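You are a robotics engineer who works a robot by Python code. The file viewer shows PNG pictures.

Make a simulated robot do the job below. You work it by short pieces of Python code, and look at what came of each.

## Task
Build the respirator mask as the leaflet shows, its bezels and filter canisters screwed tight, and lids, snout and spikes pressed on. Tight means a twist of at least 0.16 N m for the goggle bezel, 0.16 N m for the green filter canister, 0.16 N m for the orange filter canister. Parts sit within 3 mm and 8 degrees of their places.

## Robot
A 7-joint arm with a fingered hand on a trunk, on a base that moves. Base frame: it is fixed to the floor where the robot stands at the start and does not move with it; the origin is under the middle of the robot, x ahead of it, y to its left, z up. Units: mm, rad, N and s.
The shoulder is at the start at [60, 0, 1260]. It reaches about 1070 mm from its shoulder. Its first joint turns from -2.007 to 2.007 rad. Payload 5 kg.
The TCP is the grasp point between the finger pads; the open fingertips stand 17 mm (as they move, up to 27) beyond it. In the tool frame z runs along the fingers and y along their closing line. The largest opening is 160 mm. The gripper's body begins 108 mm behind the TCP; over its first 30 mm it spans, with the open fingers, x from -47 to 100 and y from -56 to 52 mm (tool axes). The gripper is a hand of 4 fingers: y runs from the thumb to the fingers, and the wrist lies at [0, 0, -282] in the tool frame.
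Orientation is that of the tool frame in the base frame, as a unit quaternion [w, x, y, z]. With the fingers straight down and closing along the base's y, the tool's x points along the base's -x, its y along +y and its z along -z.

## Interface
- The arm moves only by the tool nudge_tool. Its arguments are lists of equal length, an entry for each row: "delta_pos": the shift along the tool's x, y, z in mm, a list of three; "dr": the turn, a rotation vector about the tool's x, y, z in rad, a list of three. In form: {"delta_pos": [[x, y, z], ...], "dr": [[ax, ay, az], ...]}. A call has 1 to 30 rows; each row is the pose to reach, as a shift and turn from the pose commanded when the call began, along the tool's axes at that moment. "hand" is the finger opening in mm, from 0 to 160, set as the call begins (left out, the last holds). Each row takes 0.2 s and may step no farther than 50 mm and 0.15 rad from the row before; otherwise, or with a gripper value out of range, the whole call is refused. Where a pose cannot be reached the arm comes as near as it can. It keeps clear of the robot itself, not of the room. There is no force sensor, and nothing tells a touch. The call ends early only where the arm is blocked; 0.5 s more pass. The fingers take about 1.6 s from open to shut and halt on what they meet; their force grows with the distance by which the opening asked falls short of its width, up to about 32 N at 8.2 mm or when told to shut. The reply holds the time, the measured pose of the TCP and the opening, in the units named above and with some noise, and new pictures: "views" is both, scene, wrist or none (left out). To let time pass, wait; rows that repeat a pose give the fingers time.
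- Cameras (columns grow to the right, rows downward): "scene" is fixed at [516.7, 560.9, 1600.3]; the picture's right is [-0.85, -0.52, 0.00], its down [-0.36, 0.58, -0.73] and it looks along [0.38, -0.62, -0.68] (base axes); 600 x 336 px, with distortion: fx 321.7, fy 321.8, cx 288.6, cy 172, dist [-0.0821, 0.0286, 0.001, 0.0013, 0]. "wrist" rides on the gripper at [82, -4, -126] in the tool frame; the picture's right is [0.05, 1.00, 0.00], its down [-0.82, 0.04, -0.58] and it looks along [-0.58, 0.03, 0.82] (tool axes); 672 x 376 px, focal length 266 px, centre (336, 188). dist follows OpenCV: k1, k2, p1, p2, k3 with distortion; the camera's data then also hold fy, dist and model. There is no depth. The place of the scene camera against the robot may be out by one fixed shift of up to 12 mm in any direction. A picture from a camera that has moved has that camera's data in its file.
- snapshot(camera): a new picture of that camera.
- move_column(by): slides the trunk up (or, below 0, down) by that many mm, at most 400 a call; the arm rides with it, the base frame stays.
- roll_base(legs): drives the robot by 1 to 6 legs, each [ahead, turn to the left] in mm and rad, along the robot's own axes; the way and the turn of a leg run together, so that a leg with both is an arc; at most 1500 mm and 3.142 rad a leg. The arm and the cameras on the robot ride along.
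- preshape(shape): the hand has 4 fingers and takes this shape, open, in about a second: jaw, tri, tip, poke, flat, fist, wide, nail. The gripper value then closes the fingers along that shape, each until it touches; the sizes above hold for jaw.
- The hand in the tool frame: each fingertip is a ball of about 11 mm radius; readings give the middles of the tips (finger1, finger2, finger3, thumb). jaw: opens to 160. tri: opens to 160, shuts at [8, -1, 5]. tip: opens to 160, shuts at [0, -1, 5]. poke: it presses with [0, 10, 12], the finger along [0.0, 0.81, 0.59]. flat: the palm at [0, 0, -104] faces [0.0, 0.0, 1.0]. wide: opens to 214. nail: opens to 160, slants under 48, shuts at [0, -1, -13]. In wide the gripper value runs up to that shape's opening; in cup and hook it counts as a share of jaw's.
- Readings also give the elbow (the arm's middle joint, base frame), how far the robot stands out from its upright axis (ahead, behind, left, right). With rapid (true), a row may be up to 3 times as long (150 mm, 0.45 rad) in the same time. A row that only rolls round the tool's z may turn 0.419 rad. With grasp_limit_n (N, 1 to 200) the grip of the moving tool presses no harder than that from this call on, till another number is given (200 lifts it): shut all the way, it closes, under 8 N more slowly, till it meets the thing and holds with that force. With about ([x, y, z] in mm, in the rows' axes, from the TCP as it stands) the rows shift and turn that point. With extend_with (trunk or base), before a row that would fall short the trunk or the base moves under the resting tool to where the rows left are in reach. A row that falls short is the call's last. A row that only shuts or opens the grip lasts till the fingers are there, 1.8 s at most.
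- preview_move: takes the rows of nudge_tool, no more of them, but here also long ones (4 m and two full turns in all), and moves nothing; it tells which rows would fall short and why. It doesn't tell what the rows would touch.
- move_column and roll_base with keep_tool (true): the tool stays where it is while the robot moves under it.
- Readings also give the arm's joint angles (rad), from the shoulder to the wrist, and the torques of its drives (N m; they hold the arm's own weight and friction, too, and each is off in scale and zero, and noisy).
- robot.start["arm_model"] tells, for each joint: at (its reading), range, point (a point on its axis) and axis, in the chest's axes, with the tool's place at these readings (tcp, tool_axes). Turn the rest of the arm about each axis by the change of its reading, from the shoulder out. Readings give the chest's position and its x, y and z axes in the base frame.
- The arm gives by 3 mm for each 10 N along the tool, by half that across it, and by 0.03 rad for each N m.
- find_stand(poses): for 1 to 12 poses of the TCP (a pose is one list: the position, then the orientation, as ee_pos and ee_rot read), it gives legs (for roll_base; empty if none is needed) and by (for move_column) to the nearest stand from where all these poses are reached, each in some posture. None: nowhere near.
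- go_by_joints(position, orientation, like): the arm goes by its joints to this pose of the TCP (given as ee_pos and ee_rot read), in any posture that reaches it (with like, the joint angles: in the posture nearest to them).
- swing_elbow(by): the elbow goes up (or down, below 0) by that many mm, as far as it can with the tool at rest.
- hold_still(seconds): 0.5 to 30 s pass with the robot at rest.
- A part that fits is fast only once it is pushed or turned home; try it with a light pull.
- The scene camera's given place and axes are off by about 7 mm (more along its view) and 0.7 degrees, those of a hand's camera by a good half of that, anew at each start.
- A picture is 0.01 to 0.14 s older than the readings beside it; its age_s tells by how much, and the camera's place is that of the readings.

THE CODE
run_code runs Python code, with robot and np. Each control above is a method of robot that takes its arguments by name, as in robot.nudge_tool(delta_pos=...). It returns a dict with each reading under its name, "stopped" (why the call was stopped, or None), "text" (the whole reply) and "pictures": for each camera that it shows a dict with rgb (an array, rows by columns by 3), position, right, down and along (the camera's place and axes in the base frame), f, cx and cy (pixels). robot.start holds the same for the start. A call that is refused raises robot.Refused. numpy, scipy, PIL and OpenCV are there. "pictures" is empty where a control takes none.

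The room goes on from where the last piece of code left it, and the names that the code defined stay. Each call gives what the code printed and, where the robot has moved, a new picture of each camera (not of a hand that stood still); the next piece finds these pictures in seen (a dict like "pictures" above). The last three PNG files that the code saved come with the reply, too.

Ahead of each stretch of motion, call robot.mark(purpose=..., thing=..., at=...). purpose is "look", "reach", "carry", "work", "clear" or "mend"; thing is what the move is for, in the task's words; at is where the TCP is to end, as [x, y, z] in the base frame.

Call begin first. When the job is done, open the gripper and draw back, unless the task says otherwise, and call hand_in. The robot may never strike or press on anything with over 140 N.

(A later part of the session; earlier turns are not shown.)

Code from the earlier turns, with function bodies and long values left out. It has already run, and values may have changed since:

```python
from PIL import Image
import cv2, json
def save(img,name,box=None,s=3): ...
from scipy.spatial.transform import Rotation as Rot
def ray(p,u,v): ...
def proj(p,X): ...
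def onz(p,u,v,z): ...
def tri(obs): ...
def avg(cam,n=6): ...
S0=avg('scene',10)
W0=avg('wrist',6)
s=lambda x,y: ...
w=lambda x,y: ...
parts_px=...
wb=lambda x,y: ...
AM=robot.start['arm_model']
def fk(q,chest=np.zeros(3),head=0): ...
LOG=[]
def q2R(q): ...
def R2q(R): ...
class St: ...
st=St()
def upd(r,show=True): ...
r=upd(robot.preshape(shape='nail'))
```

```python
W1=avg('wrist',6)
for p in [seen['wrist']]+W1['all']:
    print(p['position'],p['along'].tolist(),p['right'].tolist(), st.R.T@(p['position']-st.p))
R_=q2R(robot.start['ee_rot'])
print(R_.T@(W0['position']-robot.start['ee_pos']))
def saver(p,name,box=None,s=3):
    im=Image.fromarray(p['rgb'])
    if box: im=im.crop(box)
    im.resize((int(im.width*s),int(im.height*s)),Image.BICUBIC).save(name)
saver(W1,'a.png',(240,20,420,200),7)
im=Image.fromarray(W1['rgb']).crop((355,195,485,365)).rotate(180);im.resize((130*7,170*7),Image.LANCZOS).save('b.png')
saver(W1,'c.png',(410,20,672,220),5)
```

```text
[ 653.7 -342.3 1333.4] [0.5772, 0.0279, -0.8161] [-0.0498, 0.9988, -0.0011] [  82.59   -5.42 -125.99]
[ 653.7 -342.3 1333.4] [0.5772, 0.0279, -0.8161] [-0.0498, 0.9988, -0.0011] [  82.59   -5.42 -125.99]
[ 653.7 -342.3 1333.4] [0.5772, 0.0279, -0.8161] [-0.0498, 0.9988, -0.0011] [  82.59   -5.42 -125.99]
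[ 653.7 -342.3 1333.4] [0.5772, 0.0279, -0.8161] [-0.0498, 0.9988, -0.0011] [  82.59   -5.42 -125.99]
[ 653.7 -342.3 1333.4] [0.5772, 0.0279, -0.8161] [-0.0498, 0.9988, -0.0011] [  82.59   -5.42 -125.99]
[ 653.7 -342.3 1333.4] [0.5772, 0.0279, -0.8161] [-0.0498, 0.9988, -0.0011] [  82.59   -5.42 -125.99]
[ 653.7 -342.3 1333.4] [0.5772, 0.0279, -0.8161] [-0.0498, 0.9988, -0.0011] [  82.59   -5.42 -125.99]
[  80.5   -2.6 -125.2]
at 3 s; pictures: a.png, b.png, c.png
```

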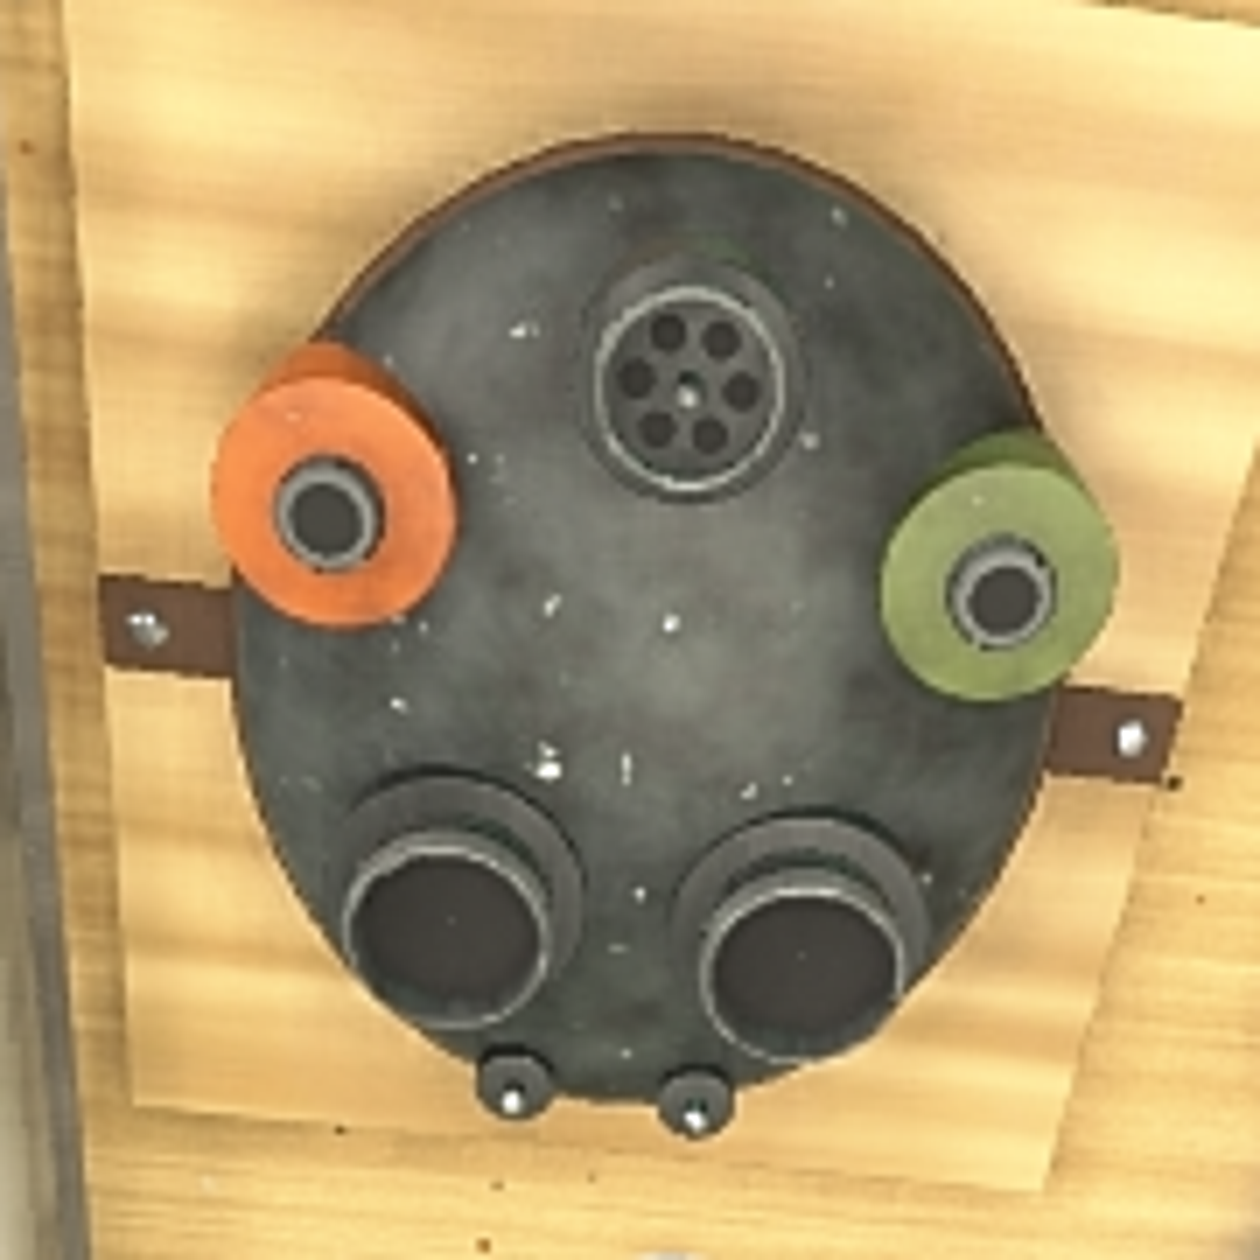

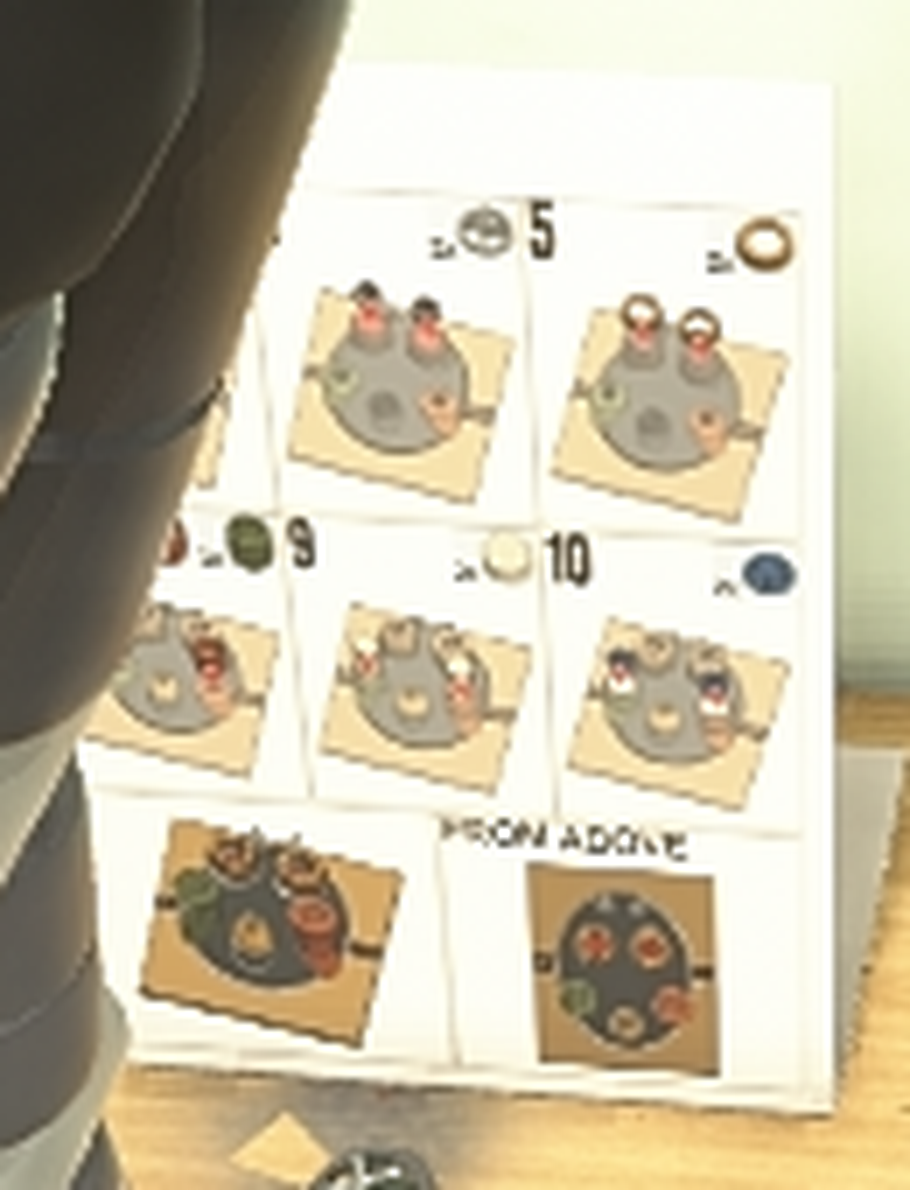

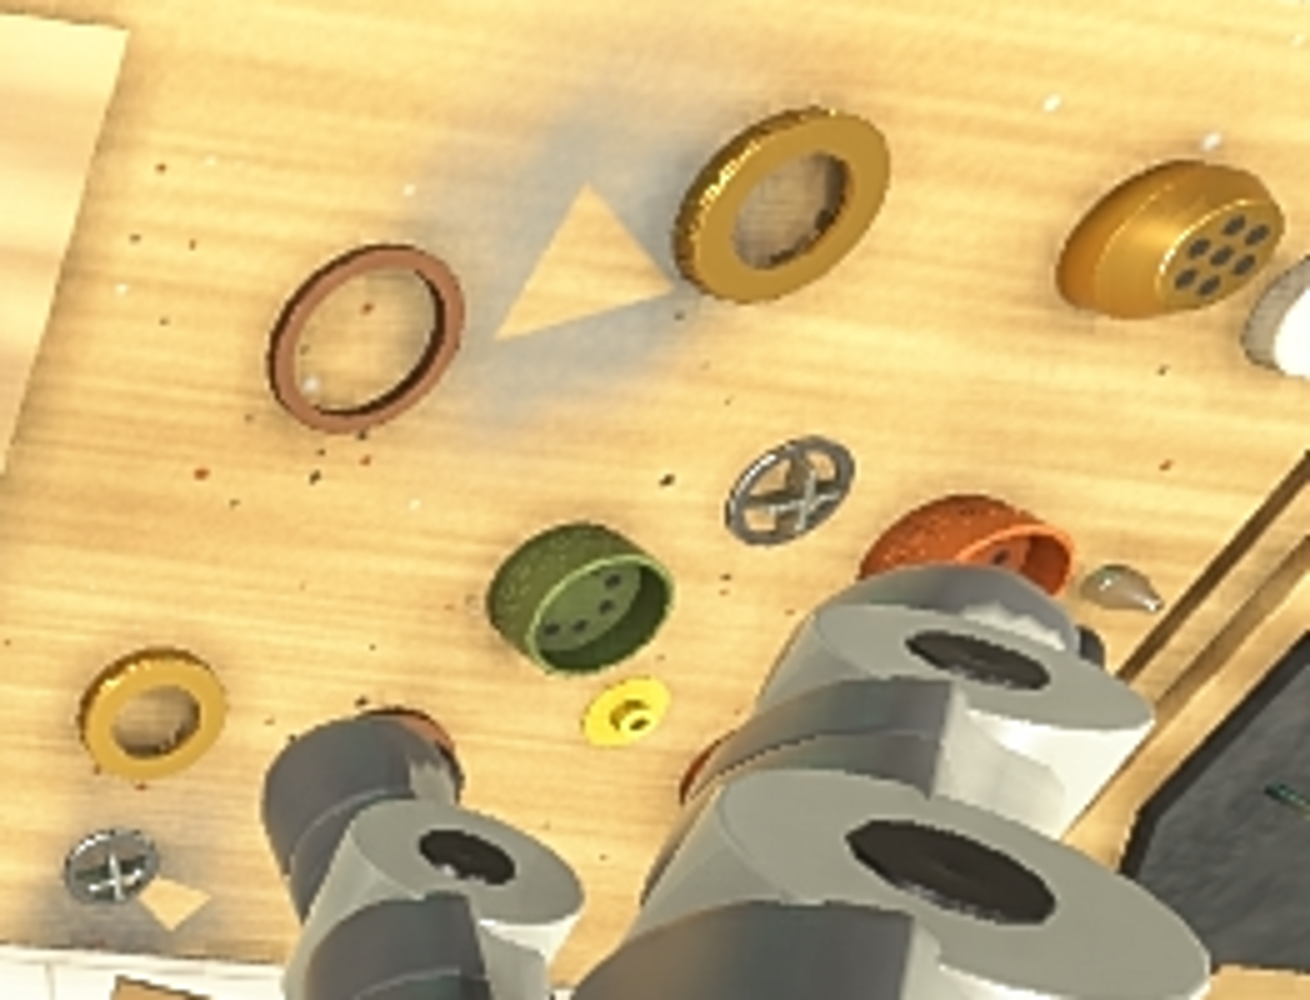

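```python
from scipy.spatial.transform import Slerp
from scipy.interpolate import PchipInterpolator
R0=np.diag([-1.,1,-1])
def RT(yaw=0,tilt=0,roll=0):
    return Rot.from_euler('z',yaw,degrees=True).as_matrix()@Rot.from_euler('y',-tilt,degrees=True).as_matrix()@Rot.from_euler('x',roll,degrees=True).as_matrix()@R0
st.cp=np.array([736.9,-338.4,1208.0]);st.cR=RT(0.08);st.ang=np.array([0.08,0,0.]);st.hand=160
def plan(wps,step=44,rstep=0.135,nmin=1):
    # wps: list of (pos,(yaw,tilt[,roll]))
    K=[np.r_[st.cp,st.ang]]
    for p,a in wps:
        a=list(a)+[0]*(3-len(a));K.append(np.r_[np.array(p,float),a])
    K=np.array(K)
    d=np.maximum(np.linalg.norm(np.diff(K[:,:3],axis=0),axis=1)/step,np.radians(np.linalg.norm(np.diff(K[:,3:],axis=0),axis=1))/rstep)+1e-6
    s=np.r_[0,np.cumsum(d)]
    f=PchipInterpolator(s,K,axis=0) if len(K)>2 else (lambda t:K[0]+np.outer(t/s[-1],K[1]-K[0]))
    t=np.linspace(0,s[-1],600);Y=f(t)
    dd=np.maximum(np.linalg.norm(np.diff(Y[:,:3],axis=0),axis=1)/step,np.radians(np.linalg.norm(np.diff(Y[:,3:],axis=0),axis=1))/rstep)+1e-9
    L=np.r_[0,np.cumsum(dd)]
    # ease in and out
    n=max(nmin,int(np.ceil(L[-1]+(1 if L[-1]>1.5 else 0))))
    if n>=3:
        wgt=np.ones(n);wgt[0]=wgt[-1]=0.5;u=np.cumsum(wgt)/wgt.sum()*L[-1]
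    else: u=np.arange(1,n+1)/n*L[-1]
    return f(np.interp(u,L,t))
def rows(Y):
    dp=[(st.cR.T@(y[:3]-st.cp)).tolist() for y in Y]
    dr=[Rot.from_matrix(st.cR.T@RT(*y[3:])).as_rotvec().tolist() for y in Y]
    return dp,dr
def prev(wps,**k):
    Y=plan(wps,**k)
    if len(Y)>30: Y=Y[np.linspace(0,len(Y)-1,30).round().astype(int)]
    dp,dr=rows(Y);r=robot.preview_move(delta_pos=dp,dr=dr);print(r['text']);return r
def run(Y,hand=None,views=None,show=True,**kw):
    Y=np.array(Y,float)
    for i in range(0,len(Y),30):
        Z=Y[i:i+30];dp,dr=rows(Z)
        a=dict(delta_pos=dp,dr=dr,**kw)
        if hand is not None: a['hand']=float(hand);st.hand=hand
        if views and i+30>=len(Y): a['views']=views
        r=robot.nudge_tool(**a)
        upd(r,False)
        st.cp=Z[-1,:3].copy();st.ang=Z[-1,3:].copy();st.cR=RT(*st.ang)
        r['cmd']=Z[-1].copy()
        if r['stopped']:
            print('STOPPED',r['stopped'],r['text']);break
    if show: rep()
    return r
def rep():
    r=st.r
    print('t',r['t'],'cmd',st.cp,st.ang,'err',st.p-st.cp,'rerr',np.degrees(Rot.from_matrix(st.R@st.cR.T).as_rotvec()),'w',st.w,'q',st.q)
def go(wps,hand=None,views=None,step=44,rstep=0.135,nmin=1,hold=0,**kw):
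    Y=plan(wps,step,rstep,nmin)
    if hold: Y=np.vstack([Y]+[Y[-1]]*hold)
    return run(Y,hand,views,**kw)
V={}
def shot(name,n=4):
    p=avg('wrist',n);del p['all'];p['ee']=st.p.copy();p['R']=st.R.copy();p['cp']=st.cp.copy();p['cR']=st.cR.copy();p['q']=st.q.copy();p['tips']=np.array(st.r['fingertips']);V[name]=p
    print(name,'cam in cmd frame',st.cR.T@(p['position']-st.cp),'in meas frame',st.R.T@(p['position']-st.p),'along',(st.R.T@p['along']).round(4).tolist(),'right',(st.R.T@p['right']).round(4).tolist())
    return p
shot('v1')
prev([((850,-230,1100),(0,15)),((940,-40,1020),(0,15)),((960,-5,850),(0,0))])
robot.mark(purpose='look',thing='mask and leaflet, on the way to the first gasket ring',at=[850,-250,1090])
go([((850,-250,1090),(0,12))])
p=shot('v2');saver(p,'a.png',None,2.5)
```

```text
v1 cam in cmd frame [  83.21   -3.78 -125.4 ] in meas frame [  82.59   -5.42 -125.99] along [-0.5771, 0.0307, 0.816] right [0.0518, 0.9987, -0.0009]
every row is in reach
fingertips at the last pose, as now bent (base frame): [[929.0, 118.0, 864.0], [959.0, 83.0, 843.0], [989.0, 117.0, 864.0], [959.0, -100.0, 846.0]]
t 4.7 cmd [ 850. -250. 1090.] [ 0. 12.  0.] err [-1.4 -1.2 -0.1] rerr [-0.13  0.29  0.1 ] w 160.0 q [ 1.25  0.41  0.79  2.06 -0.5   0.73 -2.06]
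v2 cam in cmd frame [  83.37   -4.   -124.35] in meas frame [  82.62   -2.84 -123.73] along [-0.5764, 0.0281, 0.8167] right [0.0509, 0.9987, 0.0015]
at 5 s; pictures: scene, wrist, a.png
```

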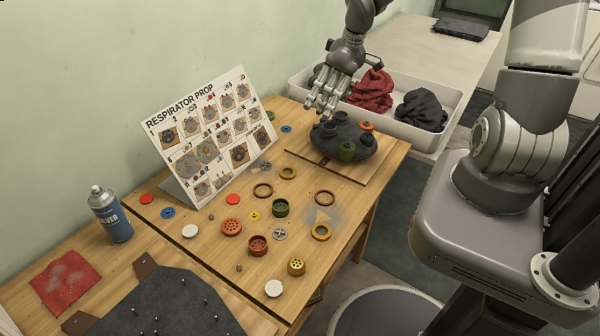

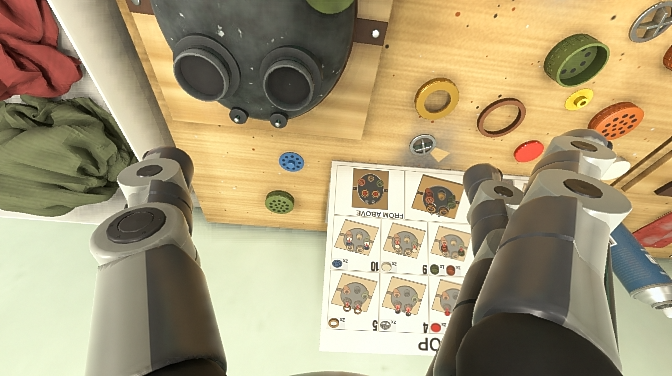

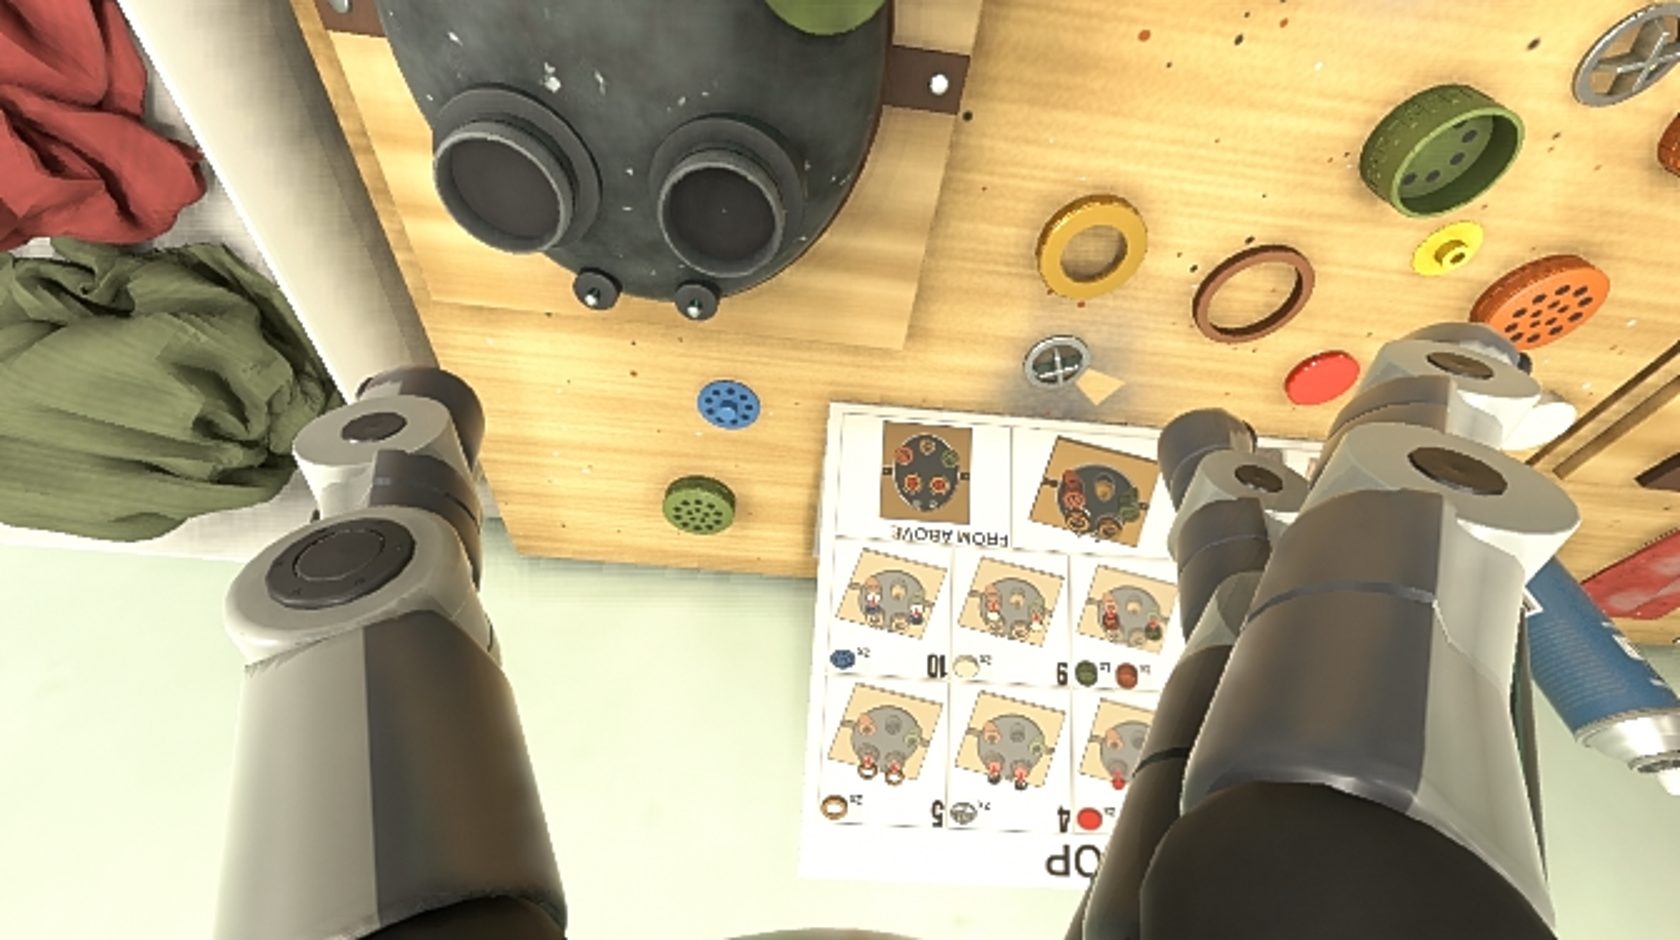

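```python
robot.mark(purpose='look',thing='leaflet, on the way to the first gasket ring',at=[975,-40,990])
go([((975,-40,990),(0,22))])
p=shot('v3',8)
im=Image.fromarray(p['rgb']).rotate(180).crop((130,0,540,290));im.resize((410*4,290*4),Image.LANCZOS).save('a.png')
```

```text
t 6.8 cmd [975. -40. 990.] [ 0. 22.  0.] err [ 0.4 -1.6 -0.2] rerr [-0.11  0.1  -0.02] w 160.0 q [ 0.34  0.56  0.29  2.08 -0.72  0.21 -1.11]
v3 cam in cmd frame [  81.52   -5.2  -124.72] in meas frame [  82.03   -3.81 -124.9 ] along [-0.5762, 0.0283, 0.8168] right [0.051, 0.9987, 0.0013]
at 7 s; pictures: scene, wrist, a.png
```

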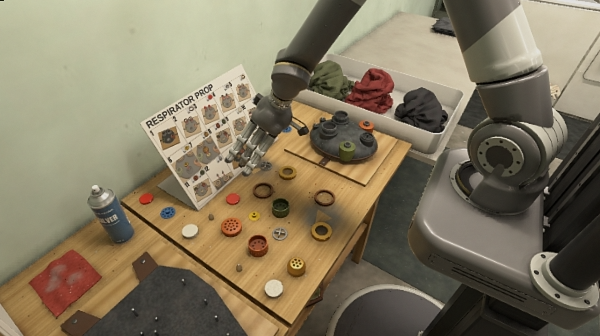

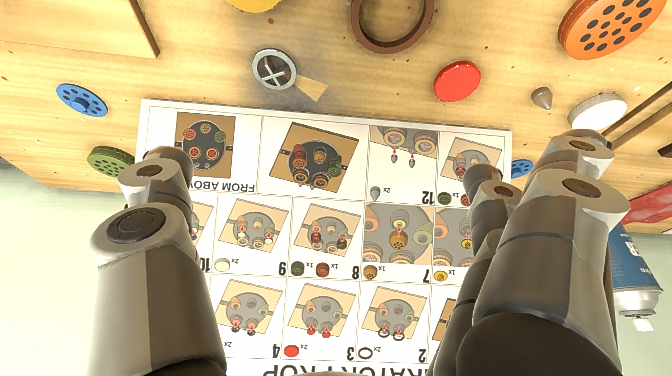

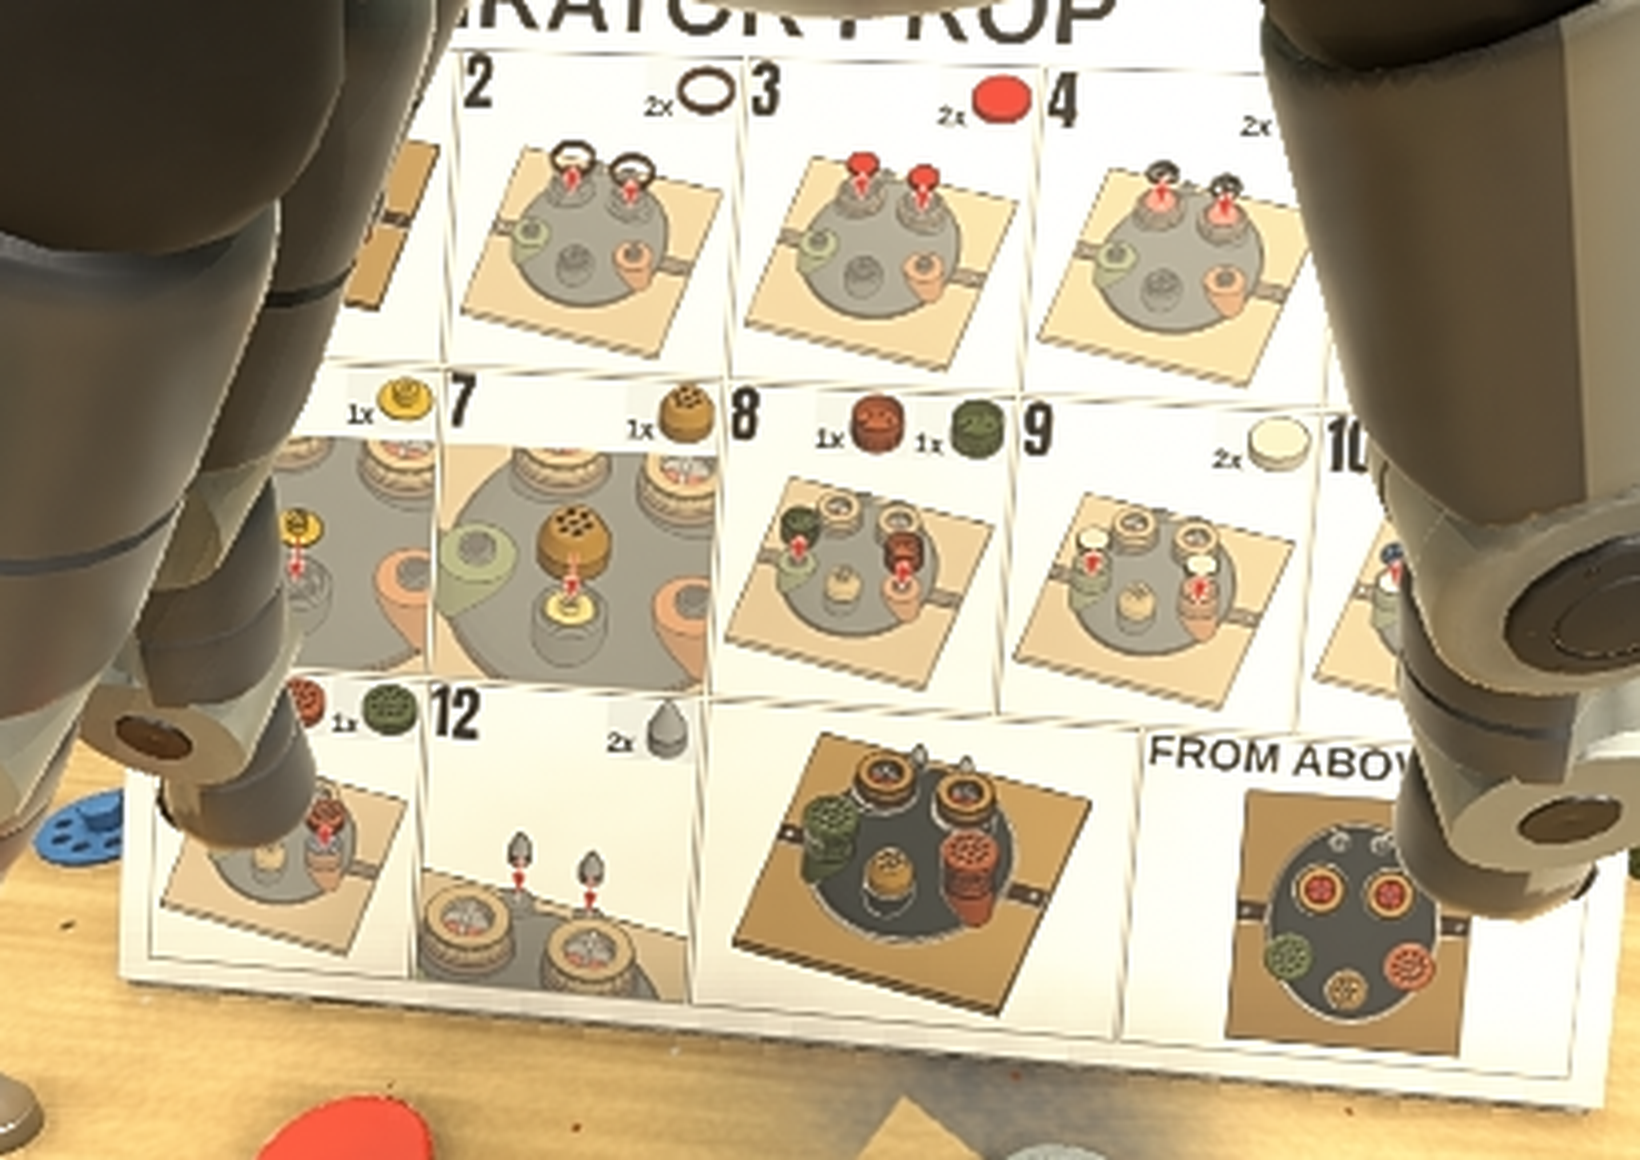

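```python
V['v0']=W0;W0['cp']=np.array([388.4,-338.3,1208.2]);W0['cR']=R0
robot.mark(purpose='reach',thing='first goggle gasket ring',at=[957,-5,925])
go([((957,-5,925),(0,0))],hand=86)
print(st.r['fingertips'])
p=shot('v4',6);saver(p,'a.png',None,2.5)
def ortho(p,z,x0,x1,y0,y1,s=2):
    xs=np.arange(x1,x0,-1/s);ys=np.arange(y1,y0,-1/s)
    X,Y=np.meshgrid(xs,ys,indexing='ij')
    uv=proj(p,np.stack([X.ravel(),Y.ravel(),np.full(X.size,z)],1)).reshape(*X.shape,2).astype(np.float32)
    return cv2.remap(p['rgb'],uv[...,0],uv[...,1],cv2.INTER_CUBIC)
ims=[ortho(V[k],840,780,1120,-280,160,1.8) for k in('v1','v2','v3','v4')]
Image.fromarray(np.vstack([np.hstack(ims[:2]),np.hstack(ims[2:])])).save('b.png')
```

```text
t 8.2 cmd [957.  -5. 925.] [0. 0. 0.] err [-1.6 -3.2 -0.3] rerr [ 0.   -0.11 -0.23] w 96.3 q [ 0.34  0.82  0.42  1.78 -0.71  0.76 -1.39]
[[29.9, 119.1, -10.1], [0.3, 53.3, 5.6], [-30.8, 118.8, -10.6], [0.4, -64.4, 4.1]]
v4 cam in cmd frame [  83.67   -4.83 -124.87] in meas frame [  81.81   -1.96 -125.33] along [-0.5744, 0.029, 0.818] right [0.0519, 0.9987, 0.001]
at 8 s; pictures: scene, wrist, a.png, b.png
```

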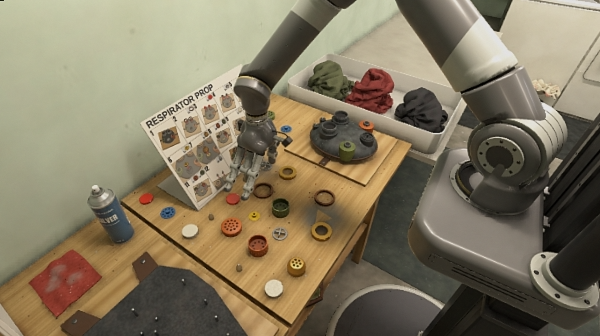

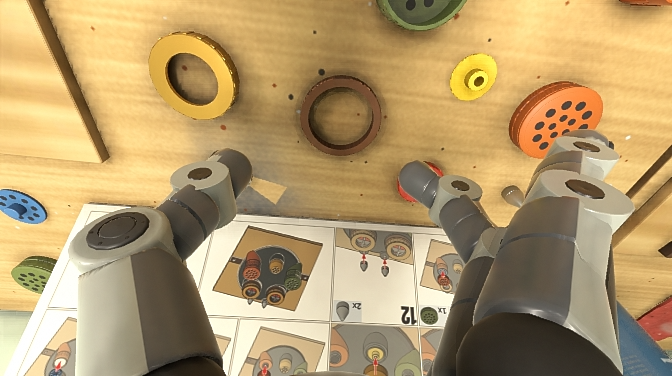

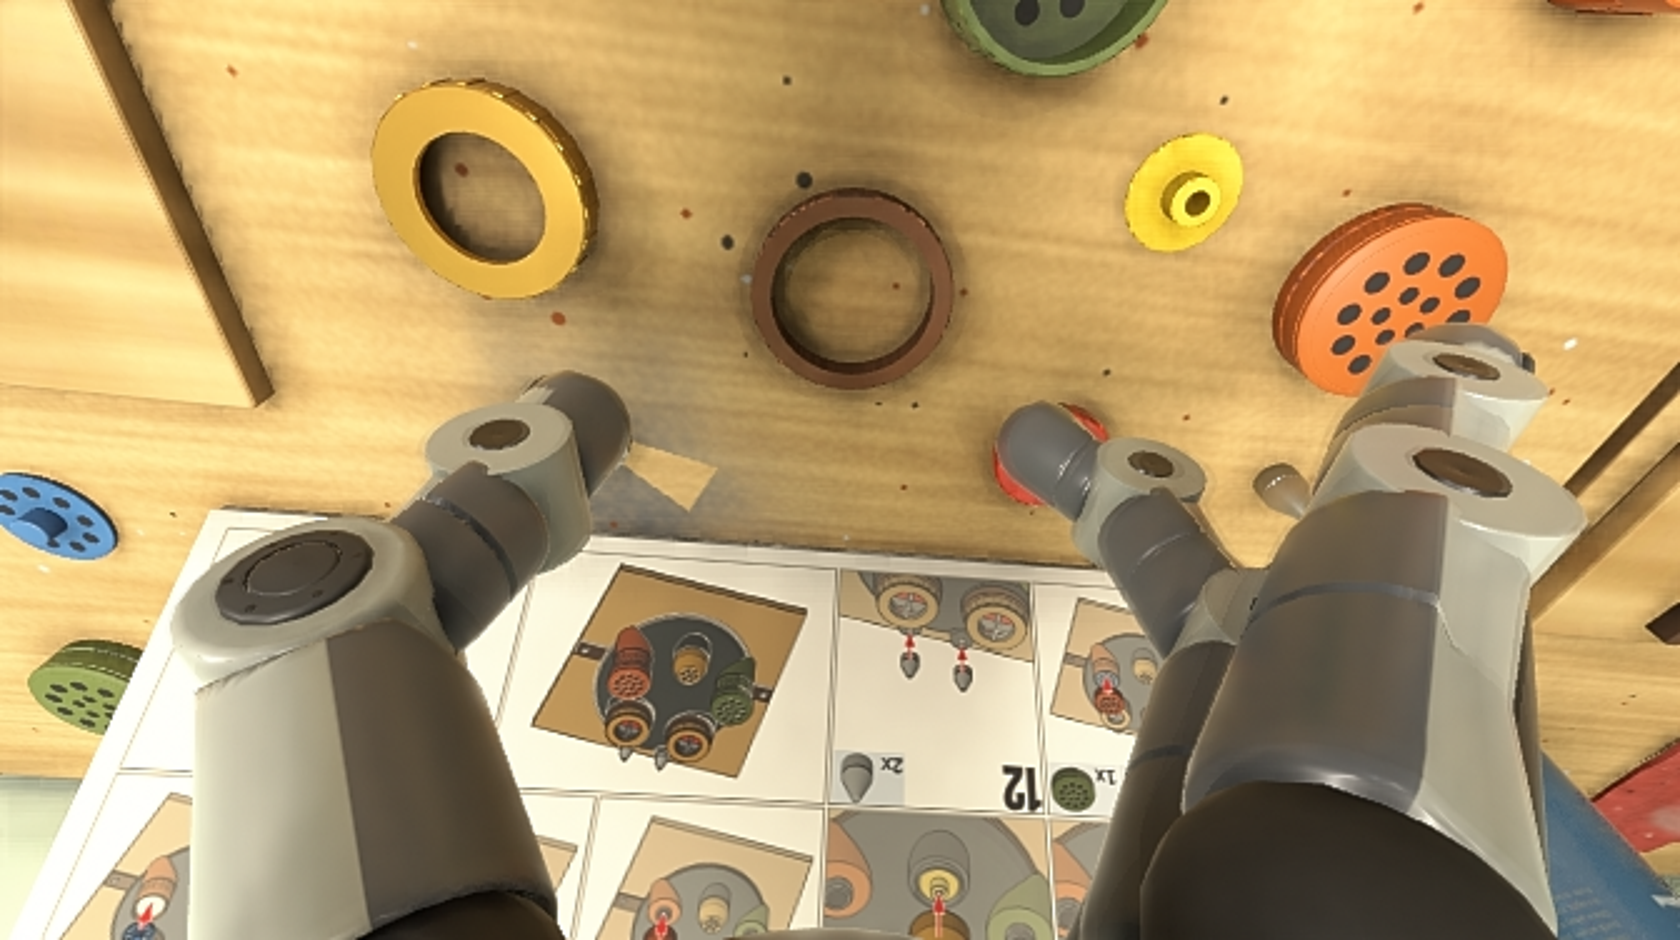

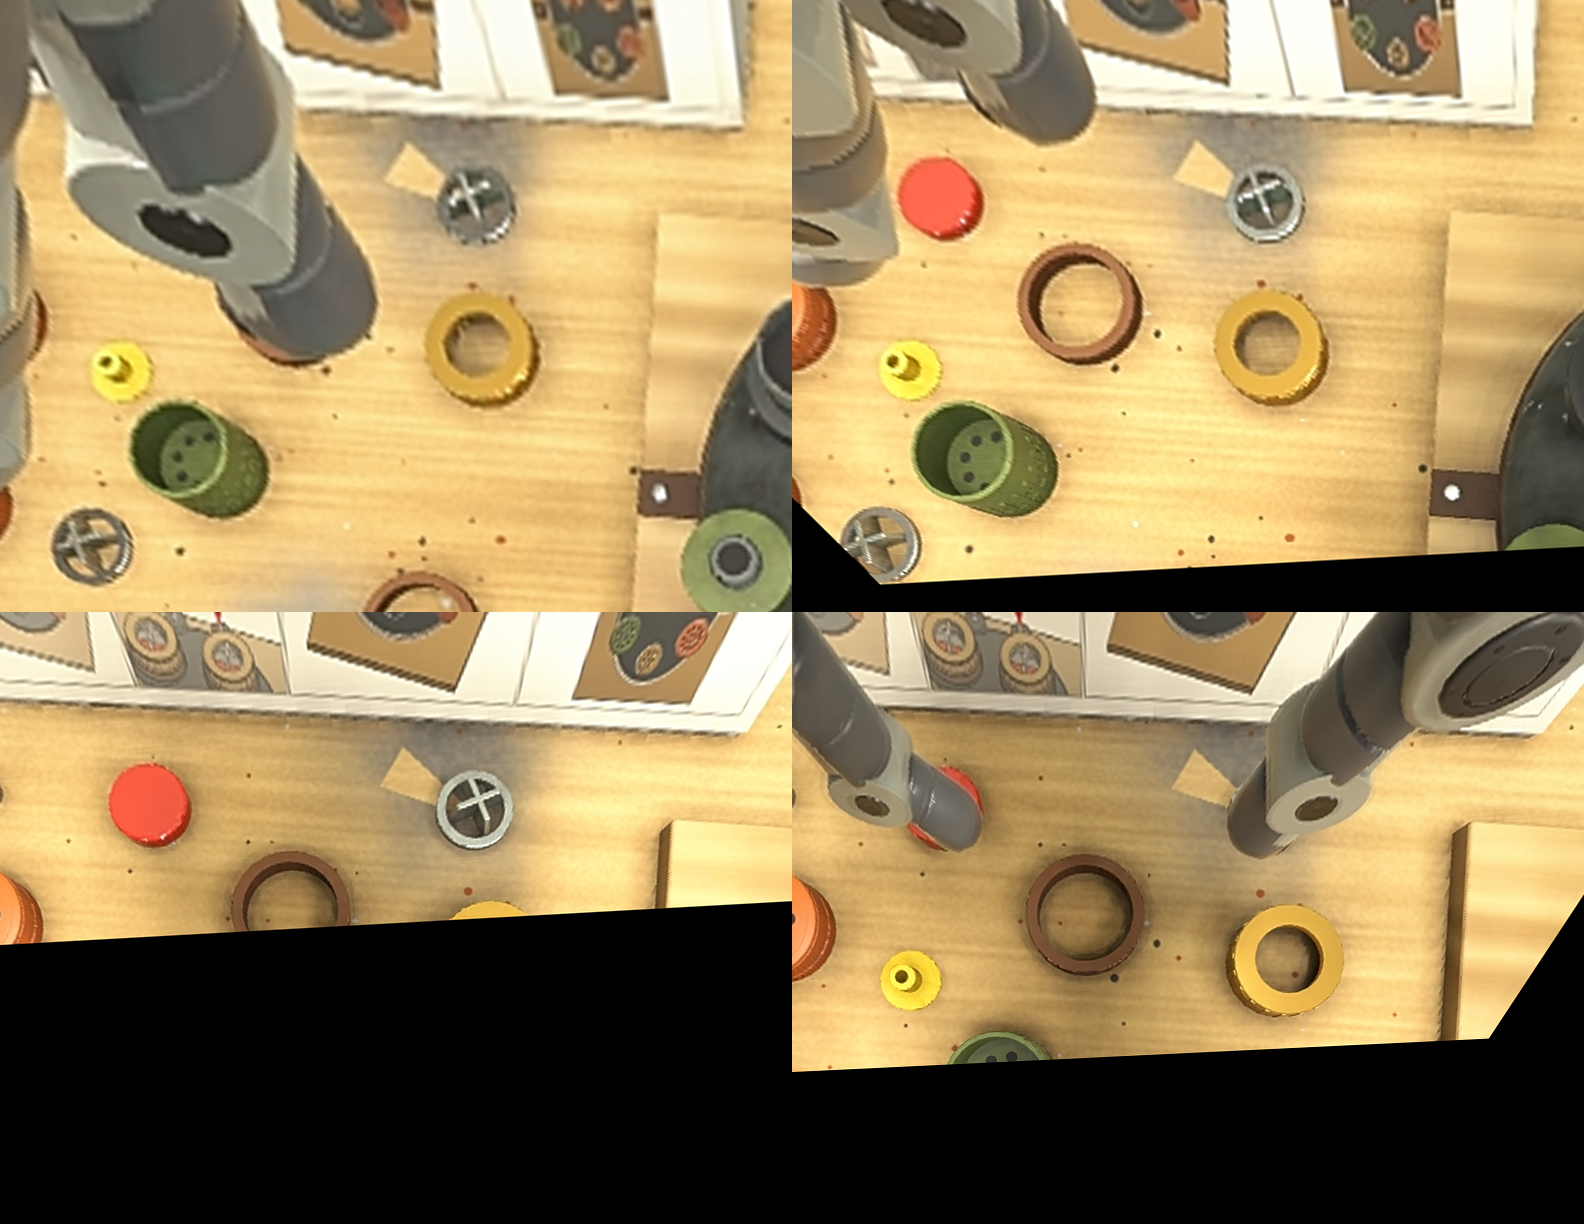

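```python
from scipy import ndimage as ndi
from scipy.optimize import least_squares
def specks(p,th=9):
    im=p['rgb'].astype(np.float32)
    g=im[...,0]*0.4+im[...,1]*0.6
    med=ndi.median_filter(g,11)
    d=ndi.gaussian_filter(med-g,0.8)
    medc=np.stack([cv2.medianBlur(p['rgb'][...,i],11) for i in range(3)],-1).astype(np.float32)
    wood=(medc[...,0]>150)&(medc[...,1]/medc[...,0]>0.68)&(medc[...,2]/medc[...,0]<0.72)&(medc[...,2]/medc[...,0]>0.36)
    wood=ndi.binary_erosion(wood,iterations=2)
    pk=(d==ndi.maximum_filter(d,7))&(d>th)&wood
    out=[]
    for v,u in zip(*np.nonzero(pk)):
        if u<6 or v<6 or u>665 or v>369: continue
        w=d[v-5:v+6,u-5:u+6]
        m=w>0.45*d[v,u];lab,_=ndi.label(m);m=lab==lab[5,5]
        if m[0].any() or m[-1].any() or m[:,0].any() or m[:,-1].any(): continue
        ww=(w-0.45*d[v,u])*m;yy,xx=np.mgrid[-5:6,-5:6]
        out.append((u+(ww*xx).sum()/ww.sum(),v+(ww*yy).sum()/ww.sum(),d[v,u]))
    return np.array(out)
CAL=np.zeros(7) # cam-frame rotation(3), cam-frame shift(3), f scale
PP=-0.5
def cor(p,c=None,extra=None):
    c=CAL if c is None else c
    M=np.stack([p['right'],p['down'],p['along']],1);U,_,Vt=np.linalg.svd(M);M=U@Vt
    q=dict(p);pos=p['position']+M@c[3:6];M=M@Rot.from_rotvec(c[:3]).as_matrix()
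    if extra is not None:
        pos=pos+extra[3:6];M=Rot.from_rotvec(extra[:3]).as_matrix()@M
    q.update(position=pos,right=M[:,0],down=M[:,1],along=M[:,2],f=p['f']*(1+c[6]),cx=p['cx']+PP,cy=p['cy']+PP)
    return q
ZT=840.
def tracks(names,tol=3.0):
    T=[]
    for k in names:
        if 'sp' not in V[k]: V[k]['sp']=specks(V[k])
        c=cor(V[k])
        for u,v,a in V[k]['sp']:
            X=onz(c,u,v,ZT)
            if not(640<X[0]<1320 and -540<X[1]<290): continue
            best=None
            for t in T:
                e=np.linalg.norm(t['X']-X)
                if e<tol and k not in t['o'] and(best is None or e<best[0]): best=(e,t)
            if best: best[1]['o'][k]=(u,v)
            else: T.append({'X':X,'o':{k:(u,v)}})
    return [t for t in T if len(t['o'])>1]
def ba(names,T,sp=0.4,sr=0.0008,extra_res=None):
    n=len(names)
    def res(x):
        c=x[:7];z=x[7];E=x[8:8+6*n].reshape(n,6);XY=x[8+6*n:].reshape(-1,2)
        r=[c[:3]/0.006,c[3:6]/3,[c[6]/0.003],(E[:,:3]/sr).ravel(),(E[:,3:]/sp).ravel()]
        for i,k in enumerate(names):
            idx=[j for j,t in enumerate(T) if k in t['o']]
            if not idx: continue
            uv=np.array([T[j]['o'][k] for j in idx])
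            r.append(((proj(cor(V[k],c,E[i]),np.c_[XY[idx],np.full(len(idx),z)])-uv)/0.25).ravel())
        if extra_res: r.append(extra_res(c,z))
        return np.concatenate(r)
    x0=np.r_[CAL,ZT,np.zeros(6*n),np.array([t['X'][:2] for t in T]).ravel()]
    o=least_squares(res,x0,loss='soft_l1',f_scale=1.5,x_scale='jac')
    C=np.linalg.pinv(o.jac.T@o.jac)
    print('rot deg',np.degrees(o.x[:3]),'shift',o.x[3:6],'f',o.x[6].round(4),'z',o.x[7].round(2),'sd',np.sqrt(np.diag(C))[:8]*[57,57,57,1,1,1,100,1],'med res',np.median(np.abs(o.fun[7+6*n:])).round(2))
    E=o.x[8:8+6*n].reshape(n,6)
    for k,e in zip(names,E): print(k,np.degrees(e[:3]),e[3:],sum(k in t['o'] for t in T))
    return o
names=['v4','v3','v2','v1','v0']
T=tracks(names,4);print(len(T));o=ba(names,T)
```

```text
46
rot deg [-0.43  0.01 -0.13] shift [-0.03  1.69 -1.91] f 0.0022 z 843.07 sd [0.08 0.06 0.07 3.   1.42 1.51 0.24 1.58] med res 0.21
v4 [-0.01 -0.02 -0.05] [0.13 0.11 0.15] 18
v3 [-0.05  0.    0.08] [-0.33  0.02  0.04] 17
v2 [ 0.01 -0.01 -0.02] [ 0.38 -0.39 -0.12] 37
v1 [0.03 0.01 0.02] [-0.09  0.28 -0.14] 29
v0 [ 0.    0.01 -0.02] [-0.06 -0.06  0.07] 8
at 8 s; pictures: none, as the robot has not moved
```

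```python
CAL=o.x[:7].copy();ZT=o.x[7]
for k,e in zip(names,o.x[8:8+30].reshape(5,6)): V[k]['ex']=e
def C(k):
    p=V[k] if isinstance(k,str) else k
    return cor(p,CAL,p.get('ex'))
def circ(c,th,n=None):
    X=np.stack([c[3]*np.cos(th),c[3]*np.sin(th),0*th],1)
    if n is not None: X=X@n.T
    return X+np.array(c[:3])
def edges(p,c,win=2.5,n=72,sign=0,arc=None,frame=None,minc=6):
    th=np.linspace(0,2*np.pi,n,endpoint=False)
    if arc is not None: th=np.radians(np.concatenate([np.arange(a,b,360/n) for a,b in arc]))
    uv=proj(p,circ(c,th,frame));t=proj(p,circ(c,th+0.01,frame))-uv;t/=np.linalg.norm(t,axis=1)[:,None]
    nn=np.stack([t[:,1],-t[:,0]],1);cen=proj(p,c[:3]);nn*=np.sign(((uv-cen)*nn).sum(1))[:,None]
    s=np.arange(-win-0.75,win+0.76,0.25);im=p['rgb'].astype(np.float32);prof=0
    for o_ in(-0.8,0,0.8):
        Q=(uv[:,None]+nn[:,None]*s[None,:,None]+t[:,None]*o_).astype(np.float32)
        prof=prof+cv2.remap(im,Q[...,0],Q[...,1],cv2.INTER_CUBIC)/3
    g=prof[:,4:]-prof[:,:-4];sg=s[2:-2]
    if isinstance(sign,(tuple,list,np.ndarray)): G=g@np.array(sign,float)
    else: G=np.linalg.norm(g,axis=2)/1.73 if sign==0 else sign*g.mean(2)
    out=[]
    for i in range(len(th)):
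        j=G[i].argmax()
        if j==0 or j==len(sg)-1 or G[i,j]<minc or not(2<uv[i,0]<669 and 2<uv[i,1]<373): continue
        a,b,d=G[i,j-1:j+2];off=0.5*(a-d)/(a-2*b+d-1e-9)*0.25
        out.append(np.r_[uv[i]+nn[i]*(sg[j]+off),th[i]])
    return np.array(out).reshape(-1,3)
def cres(p,c,E,frame=None):
    F=np.eye(3) if frame is None else frame
    x=(E[:,0]-p['cx'])/p['f'];y=(E[:,1]-p['cy'])/p['f']
    d=np.outer(x,p['right'])+np.outer(y,p['down'])+p['along']
    o_=(p['position']-c[:3])@F;d=d@F
    Q=o_+d*(-o_[2]/d[:,2])[:,None];th=np.arctan2(Q[:,1],Q[:,0])
    uv=proj(p,circ(c,th,frame));t=proj(p,circ(c,th+0.01,frame))-uv;t/=np.linalg.norm(t,axis=1)[:,None]
    return (E[:,0]-uv[:,0])*t[:,1]-(E[:,1]-uv[:,1])*t[:,0]
def fitc(ks,c,free=(0,1,2,3),wins=(3,2,1.5),sign=0,arc=None,lab='',minc=6,quiet=False):
    c=np.array(c,float);free=list(free);ps=[C(k) for k in ks]
    for w in wins:
        Es=[edges(p,c,w,sign=sign,arc=arc,minc=minc) for p in ps]
        def res(x):
            cc=c.copy();cc[free]=x
            return np.concatenate([cres(p,cc,E) for p,E in zip(ps,Es) if len(E)])
        o_=least_squares(res,c[free],loss='cauchy',f_scale=0.35);c[free]=o_.x
    if not quiet: print(lab,c,'n',[len(E) for E in Es],'inl',(np.abs(o_.fun)<0.5).mean().round(2),'med',np.median(np.abs(o_.fun)).round(2))
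    return c
def view(k,cs=(),cen=None,half=45,s=8,pts=(),frame=None):
    p=C(k) if (isinstance(k,str) or 'dist' not in k) else k
    u,v=proj(p,cen if cen is not None else cs[0][:3])[0]
    u0,v0=int(u-half),int(v-half)
    im=np.array(Image.fromarray(p['rgb']).crop((u0,v0,u0+2*half,v0+2*half)).resize((int(2*half*s),int(2*half*s)),Image.BICUBIC))
    for i,c in enumerate(cs):
        uv=(proj(p,circ(c,np.linspace(0,2*np.pi,48,endpoint=False),frame))-[u0,v0]+0.5)*s-0.5
        for a in uv: cv2.circle(im,(int(round(a[0])),int(round(a[1]))),1,[(0,255,255),(255,0,255),(0,255,0),(255,255,255)][i%4],-1)
    for X in pts:
        a=((proj(p,X)-[u0,v0]+0.5)*s-0.5)[0];cv2.drawMarker(im,(int(round(a[0])),int(round(a[1]))),(255,0,0),cv2.MARKER_CROSS,10,1)
    return im
def sheet(ims,name='a.png',cols=3,size=520):
    ims=[cv2.resize(i,(size,size),interpolation=cv2.INTER_AREA) if i.shape[0]!=size else i for i in ims]
    while len(ims)%cols: ims.append(np.zeros_like(ims[0]))
    Image.fromarray(np.vstack([np.hstack(ims[i:i+cols]) for i in range(0,len(ims),cols)])).save(name)
def vw(k,cs=(),cen=None,mm=45,size=520,**kw):
    p=C(k) if (isinstance(k,str) or 'dist' not in k) else k
    X=np.array(cen if cen is not None else cs[0][:3]);half=max(8,int(mm*p['f']/((X-p['position'])@p['along'])))
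    return view(k,cs,X,half,size/(2*half)+1e-9,**kw)
px=lambda k,x,y,s=2.5:(C(k),(x+.5)/s-.5,(y+.5)/s-.5)
pv1=lambda x,y:(C('v1'),240+(x+.5)/7-.5,20+(y+.5)/7-.5)
pv0=lambda x,y:(C('v0'),240+(x+.5)/5-.5,170+(y+.5)/5-.5)
print('pinR',tri([px('v2',592,298),pv1(512,1101)]),'pinL',tri([px('v2',694,309),pv1(694,1115)]))
print('eyeL',tri([px('v2',722,220),pv1(800,974),pv0(505,560)]),'eyeR',tri([px('v2',505,192),pv1(447,936),pv0(330,548)]))
print('nose',tri([pv1(689,397),pv0(445,368)]),'og',tri([pv1(326,517),pv0(274,387)]),'gr',tri([pv1(1002,599),pv0(597,413)]))
X=onz(*px('v4',853,293),850);print(X)
rb=fitc(['v4','v2','v3'],[*X,31],lab='ringB outer top',arc=[(-100,100)]);rbi=fitc(['v4','v2'],[*X,25.5],lab='ringB inner top',arc=[(90,270)])
sheet([vw(k,[rb,rbi]) for k in('v4','v3','v2')])
```

```text
pinR (array([ 934.68, -371.49,  912.89]), [0.4, 0.4]) pinL (array([ 938.13, -321.77,  911.63]), [0.2, 0.2])
eyeL (array([ 876.63, -299.59,  938.86]), [0.5, 0.4, 0.1]) eyeR (array([ 870.15, -385.07,  939.62]), [1.0, 0.6, 0.5])
nose (array([ 746.76, -334.22,  934.18]), [0.1, 0.1]) og (array([ 779.05, -411.85,  920.1 ]), [0.2, 0.2]) gr (array([ 789.43, -261.59,  919.46]), [0.4, 0.4])
[950.52  -2.21 850.  ]
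ringB outer top [952.46  -2.39 850.8   32.05] n [40, 37, 39] inl 0.94 med 0.11
ringB inner top [952.32  -2.49 851.73  25.52] n [30, 36] inl 0.91 med 0.07
at 8 s; pictures: a.png
```

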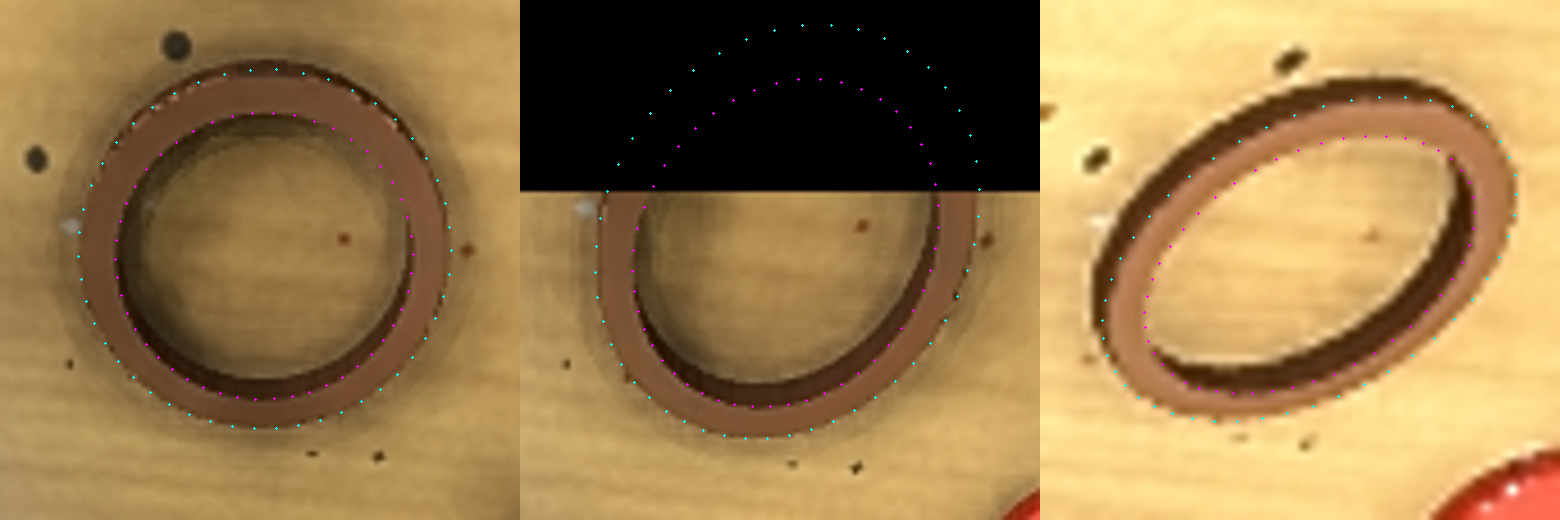

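```python
M={}
ks=['v2','v1','v0']
ims=[]
for n,c in [('eyeL',(876.6,-299.6,939)),('eyeR',(870.1,-385.1,939))]:
    a=fitc(ks,[*c,21.5],lab=n+' inner',sign=1,wins=(1.5,1,1));b=fitc(ks,[*a[:3],24],lab=n+' outer',sign=-1,wins=(1.5,1,1))
    d=fitc(ks,[*a[:2],923,32],lab=n+' shoulder',sign=-1,wins=(2.5,1.5,1),arc=[(120,240)],free=(2,3))
    M[n]=a
    ims+=[vw(k,[a,b,d]) for k in ks]
sheet(ims)
def mount():
    Ms=[];ts=[]
    for k,p in V.items():
        if 'R' not in p: continue
        Mm=np.stack([p['right'],p['down'],p['along']],1);Ms.append(p['R'].T@Mm);ts.append(p['R'].T@(p['position']-p['ee']))
    return Rot.from_matrix(Ms).mean().as_matrix(),np.mean(ts,0),np.std(ts,0)
MN,TN,sd=mount();print(MN,TN,sd)
TN=np.array([82.1,-3.7,-125.5])
def tool(k):
    p=V[k] if isinstance(k,str) else k
    Mm=np.stack([p['right'],p['down'],p['along']],1);U,_,Vt=np.linalg.svd(Mm);R=U@Vt@MN.T
    return p['position']-R@TN,R
def toolcam(k):
    # the picture's camera, expressed in the tool frame
    p=dict(V[k]);p.update(position=TN.copy(),right=MN[:,0],down=MN[:,1],along=MN[:,2])
    return cor(p)
def tipsview(k,tips,s=4,box=(120,80,560,280)):
    p=toolcam(k);im=np.array(Image.fromarray(p['rgb']).crop(box).resize(((box[2]-box[0])*s,(box[3]-box[1])*s),Image.BICUBIC))
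    for t in tips:
        d=np.array(t)-p['position'];L=np.linalg.norm(d);d/=L;a=np.cross(d,[0,1,0]);a/=np.linalg.norm(a);b=np.cross(d,a)
        th=np.linspace(0,6.283,40);X=t+11*(np.outer(np.cos(th),a)+np.outer(np.sin(th),b))
        for q in (proj(p,X)-box[:2]+.5)*s-.5: cv2.circle(im,(int(round(q[0])),int(round(q[1]))),1,(0,255,255),-1)
    return im
Image.fromarray(np.vstack([tipsview('v3',V['v3']['tips'][[1,3]]),tipsview('v4',[[0.3,53.3,5.6],[0.4,-55.5,4.1]])])).save('b.png')
for k in V: print(k,tool(k)[0]-V[k]['cp'],np.degrees(Rot.from_matrix(tool(k)[1]@V[k]['cR'].T).as_rotvec()))
```

```text
eyeL inner [ 874.68 -299.54  944.64   22.45] n [72, 70, 69] inl 0.92 med 0.12
eyeL outer [ 876.22 -299.88  941.63   24.69] n [70, 55, 34] inl 0.93 med 0.15
eyeL shoulder [ 874.68 -299.54  923.39   32.04] n [24, 24, 24] inl 1.0 med 0.11
eyeR inner [ 869.89 -385.52  943.75   22.81] n [65, 70, 69] inl 0.83 med 0.22
eyeR outer [ 870.79 -386.09  942.3    25.25] n [69, 64, 56] inl 0.74 med 0.2
eyeR shoulder [ 869.89 -385.52  922.56   32.57] n [22, 23, 24] inl 1.0 med 0.15
[[ 0.05 -0.82 -0.58]
 [ 1.    0.04  0.03]
 [ 0.   -0.58  0.82]] [  82.26   -3.51 -124.99] [0.35 1.28 0.82]
v1 [-0.92 -0.37  0.01] [-0.02 -0.08 -0.17]
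v2 [-1.5  -0.48 -1.89] [-0.16  0.27  0.06]
v3 [ 0.71 -1.83 -0.7 ] [-0.14  0.09 -0.06]
v0 [ 1.67  0.81 -0.25] [-0.01 -0.03 -0.04]
v4 [-1.56 -1.46 -0.64] [-0.02  0.   -0.2 ]
at 8 s; pictures: a.png, b.png
```

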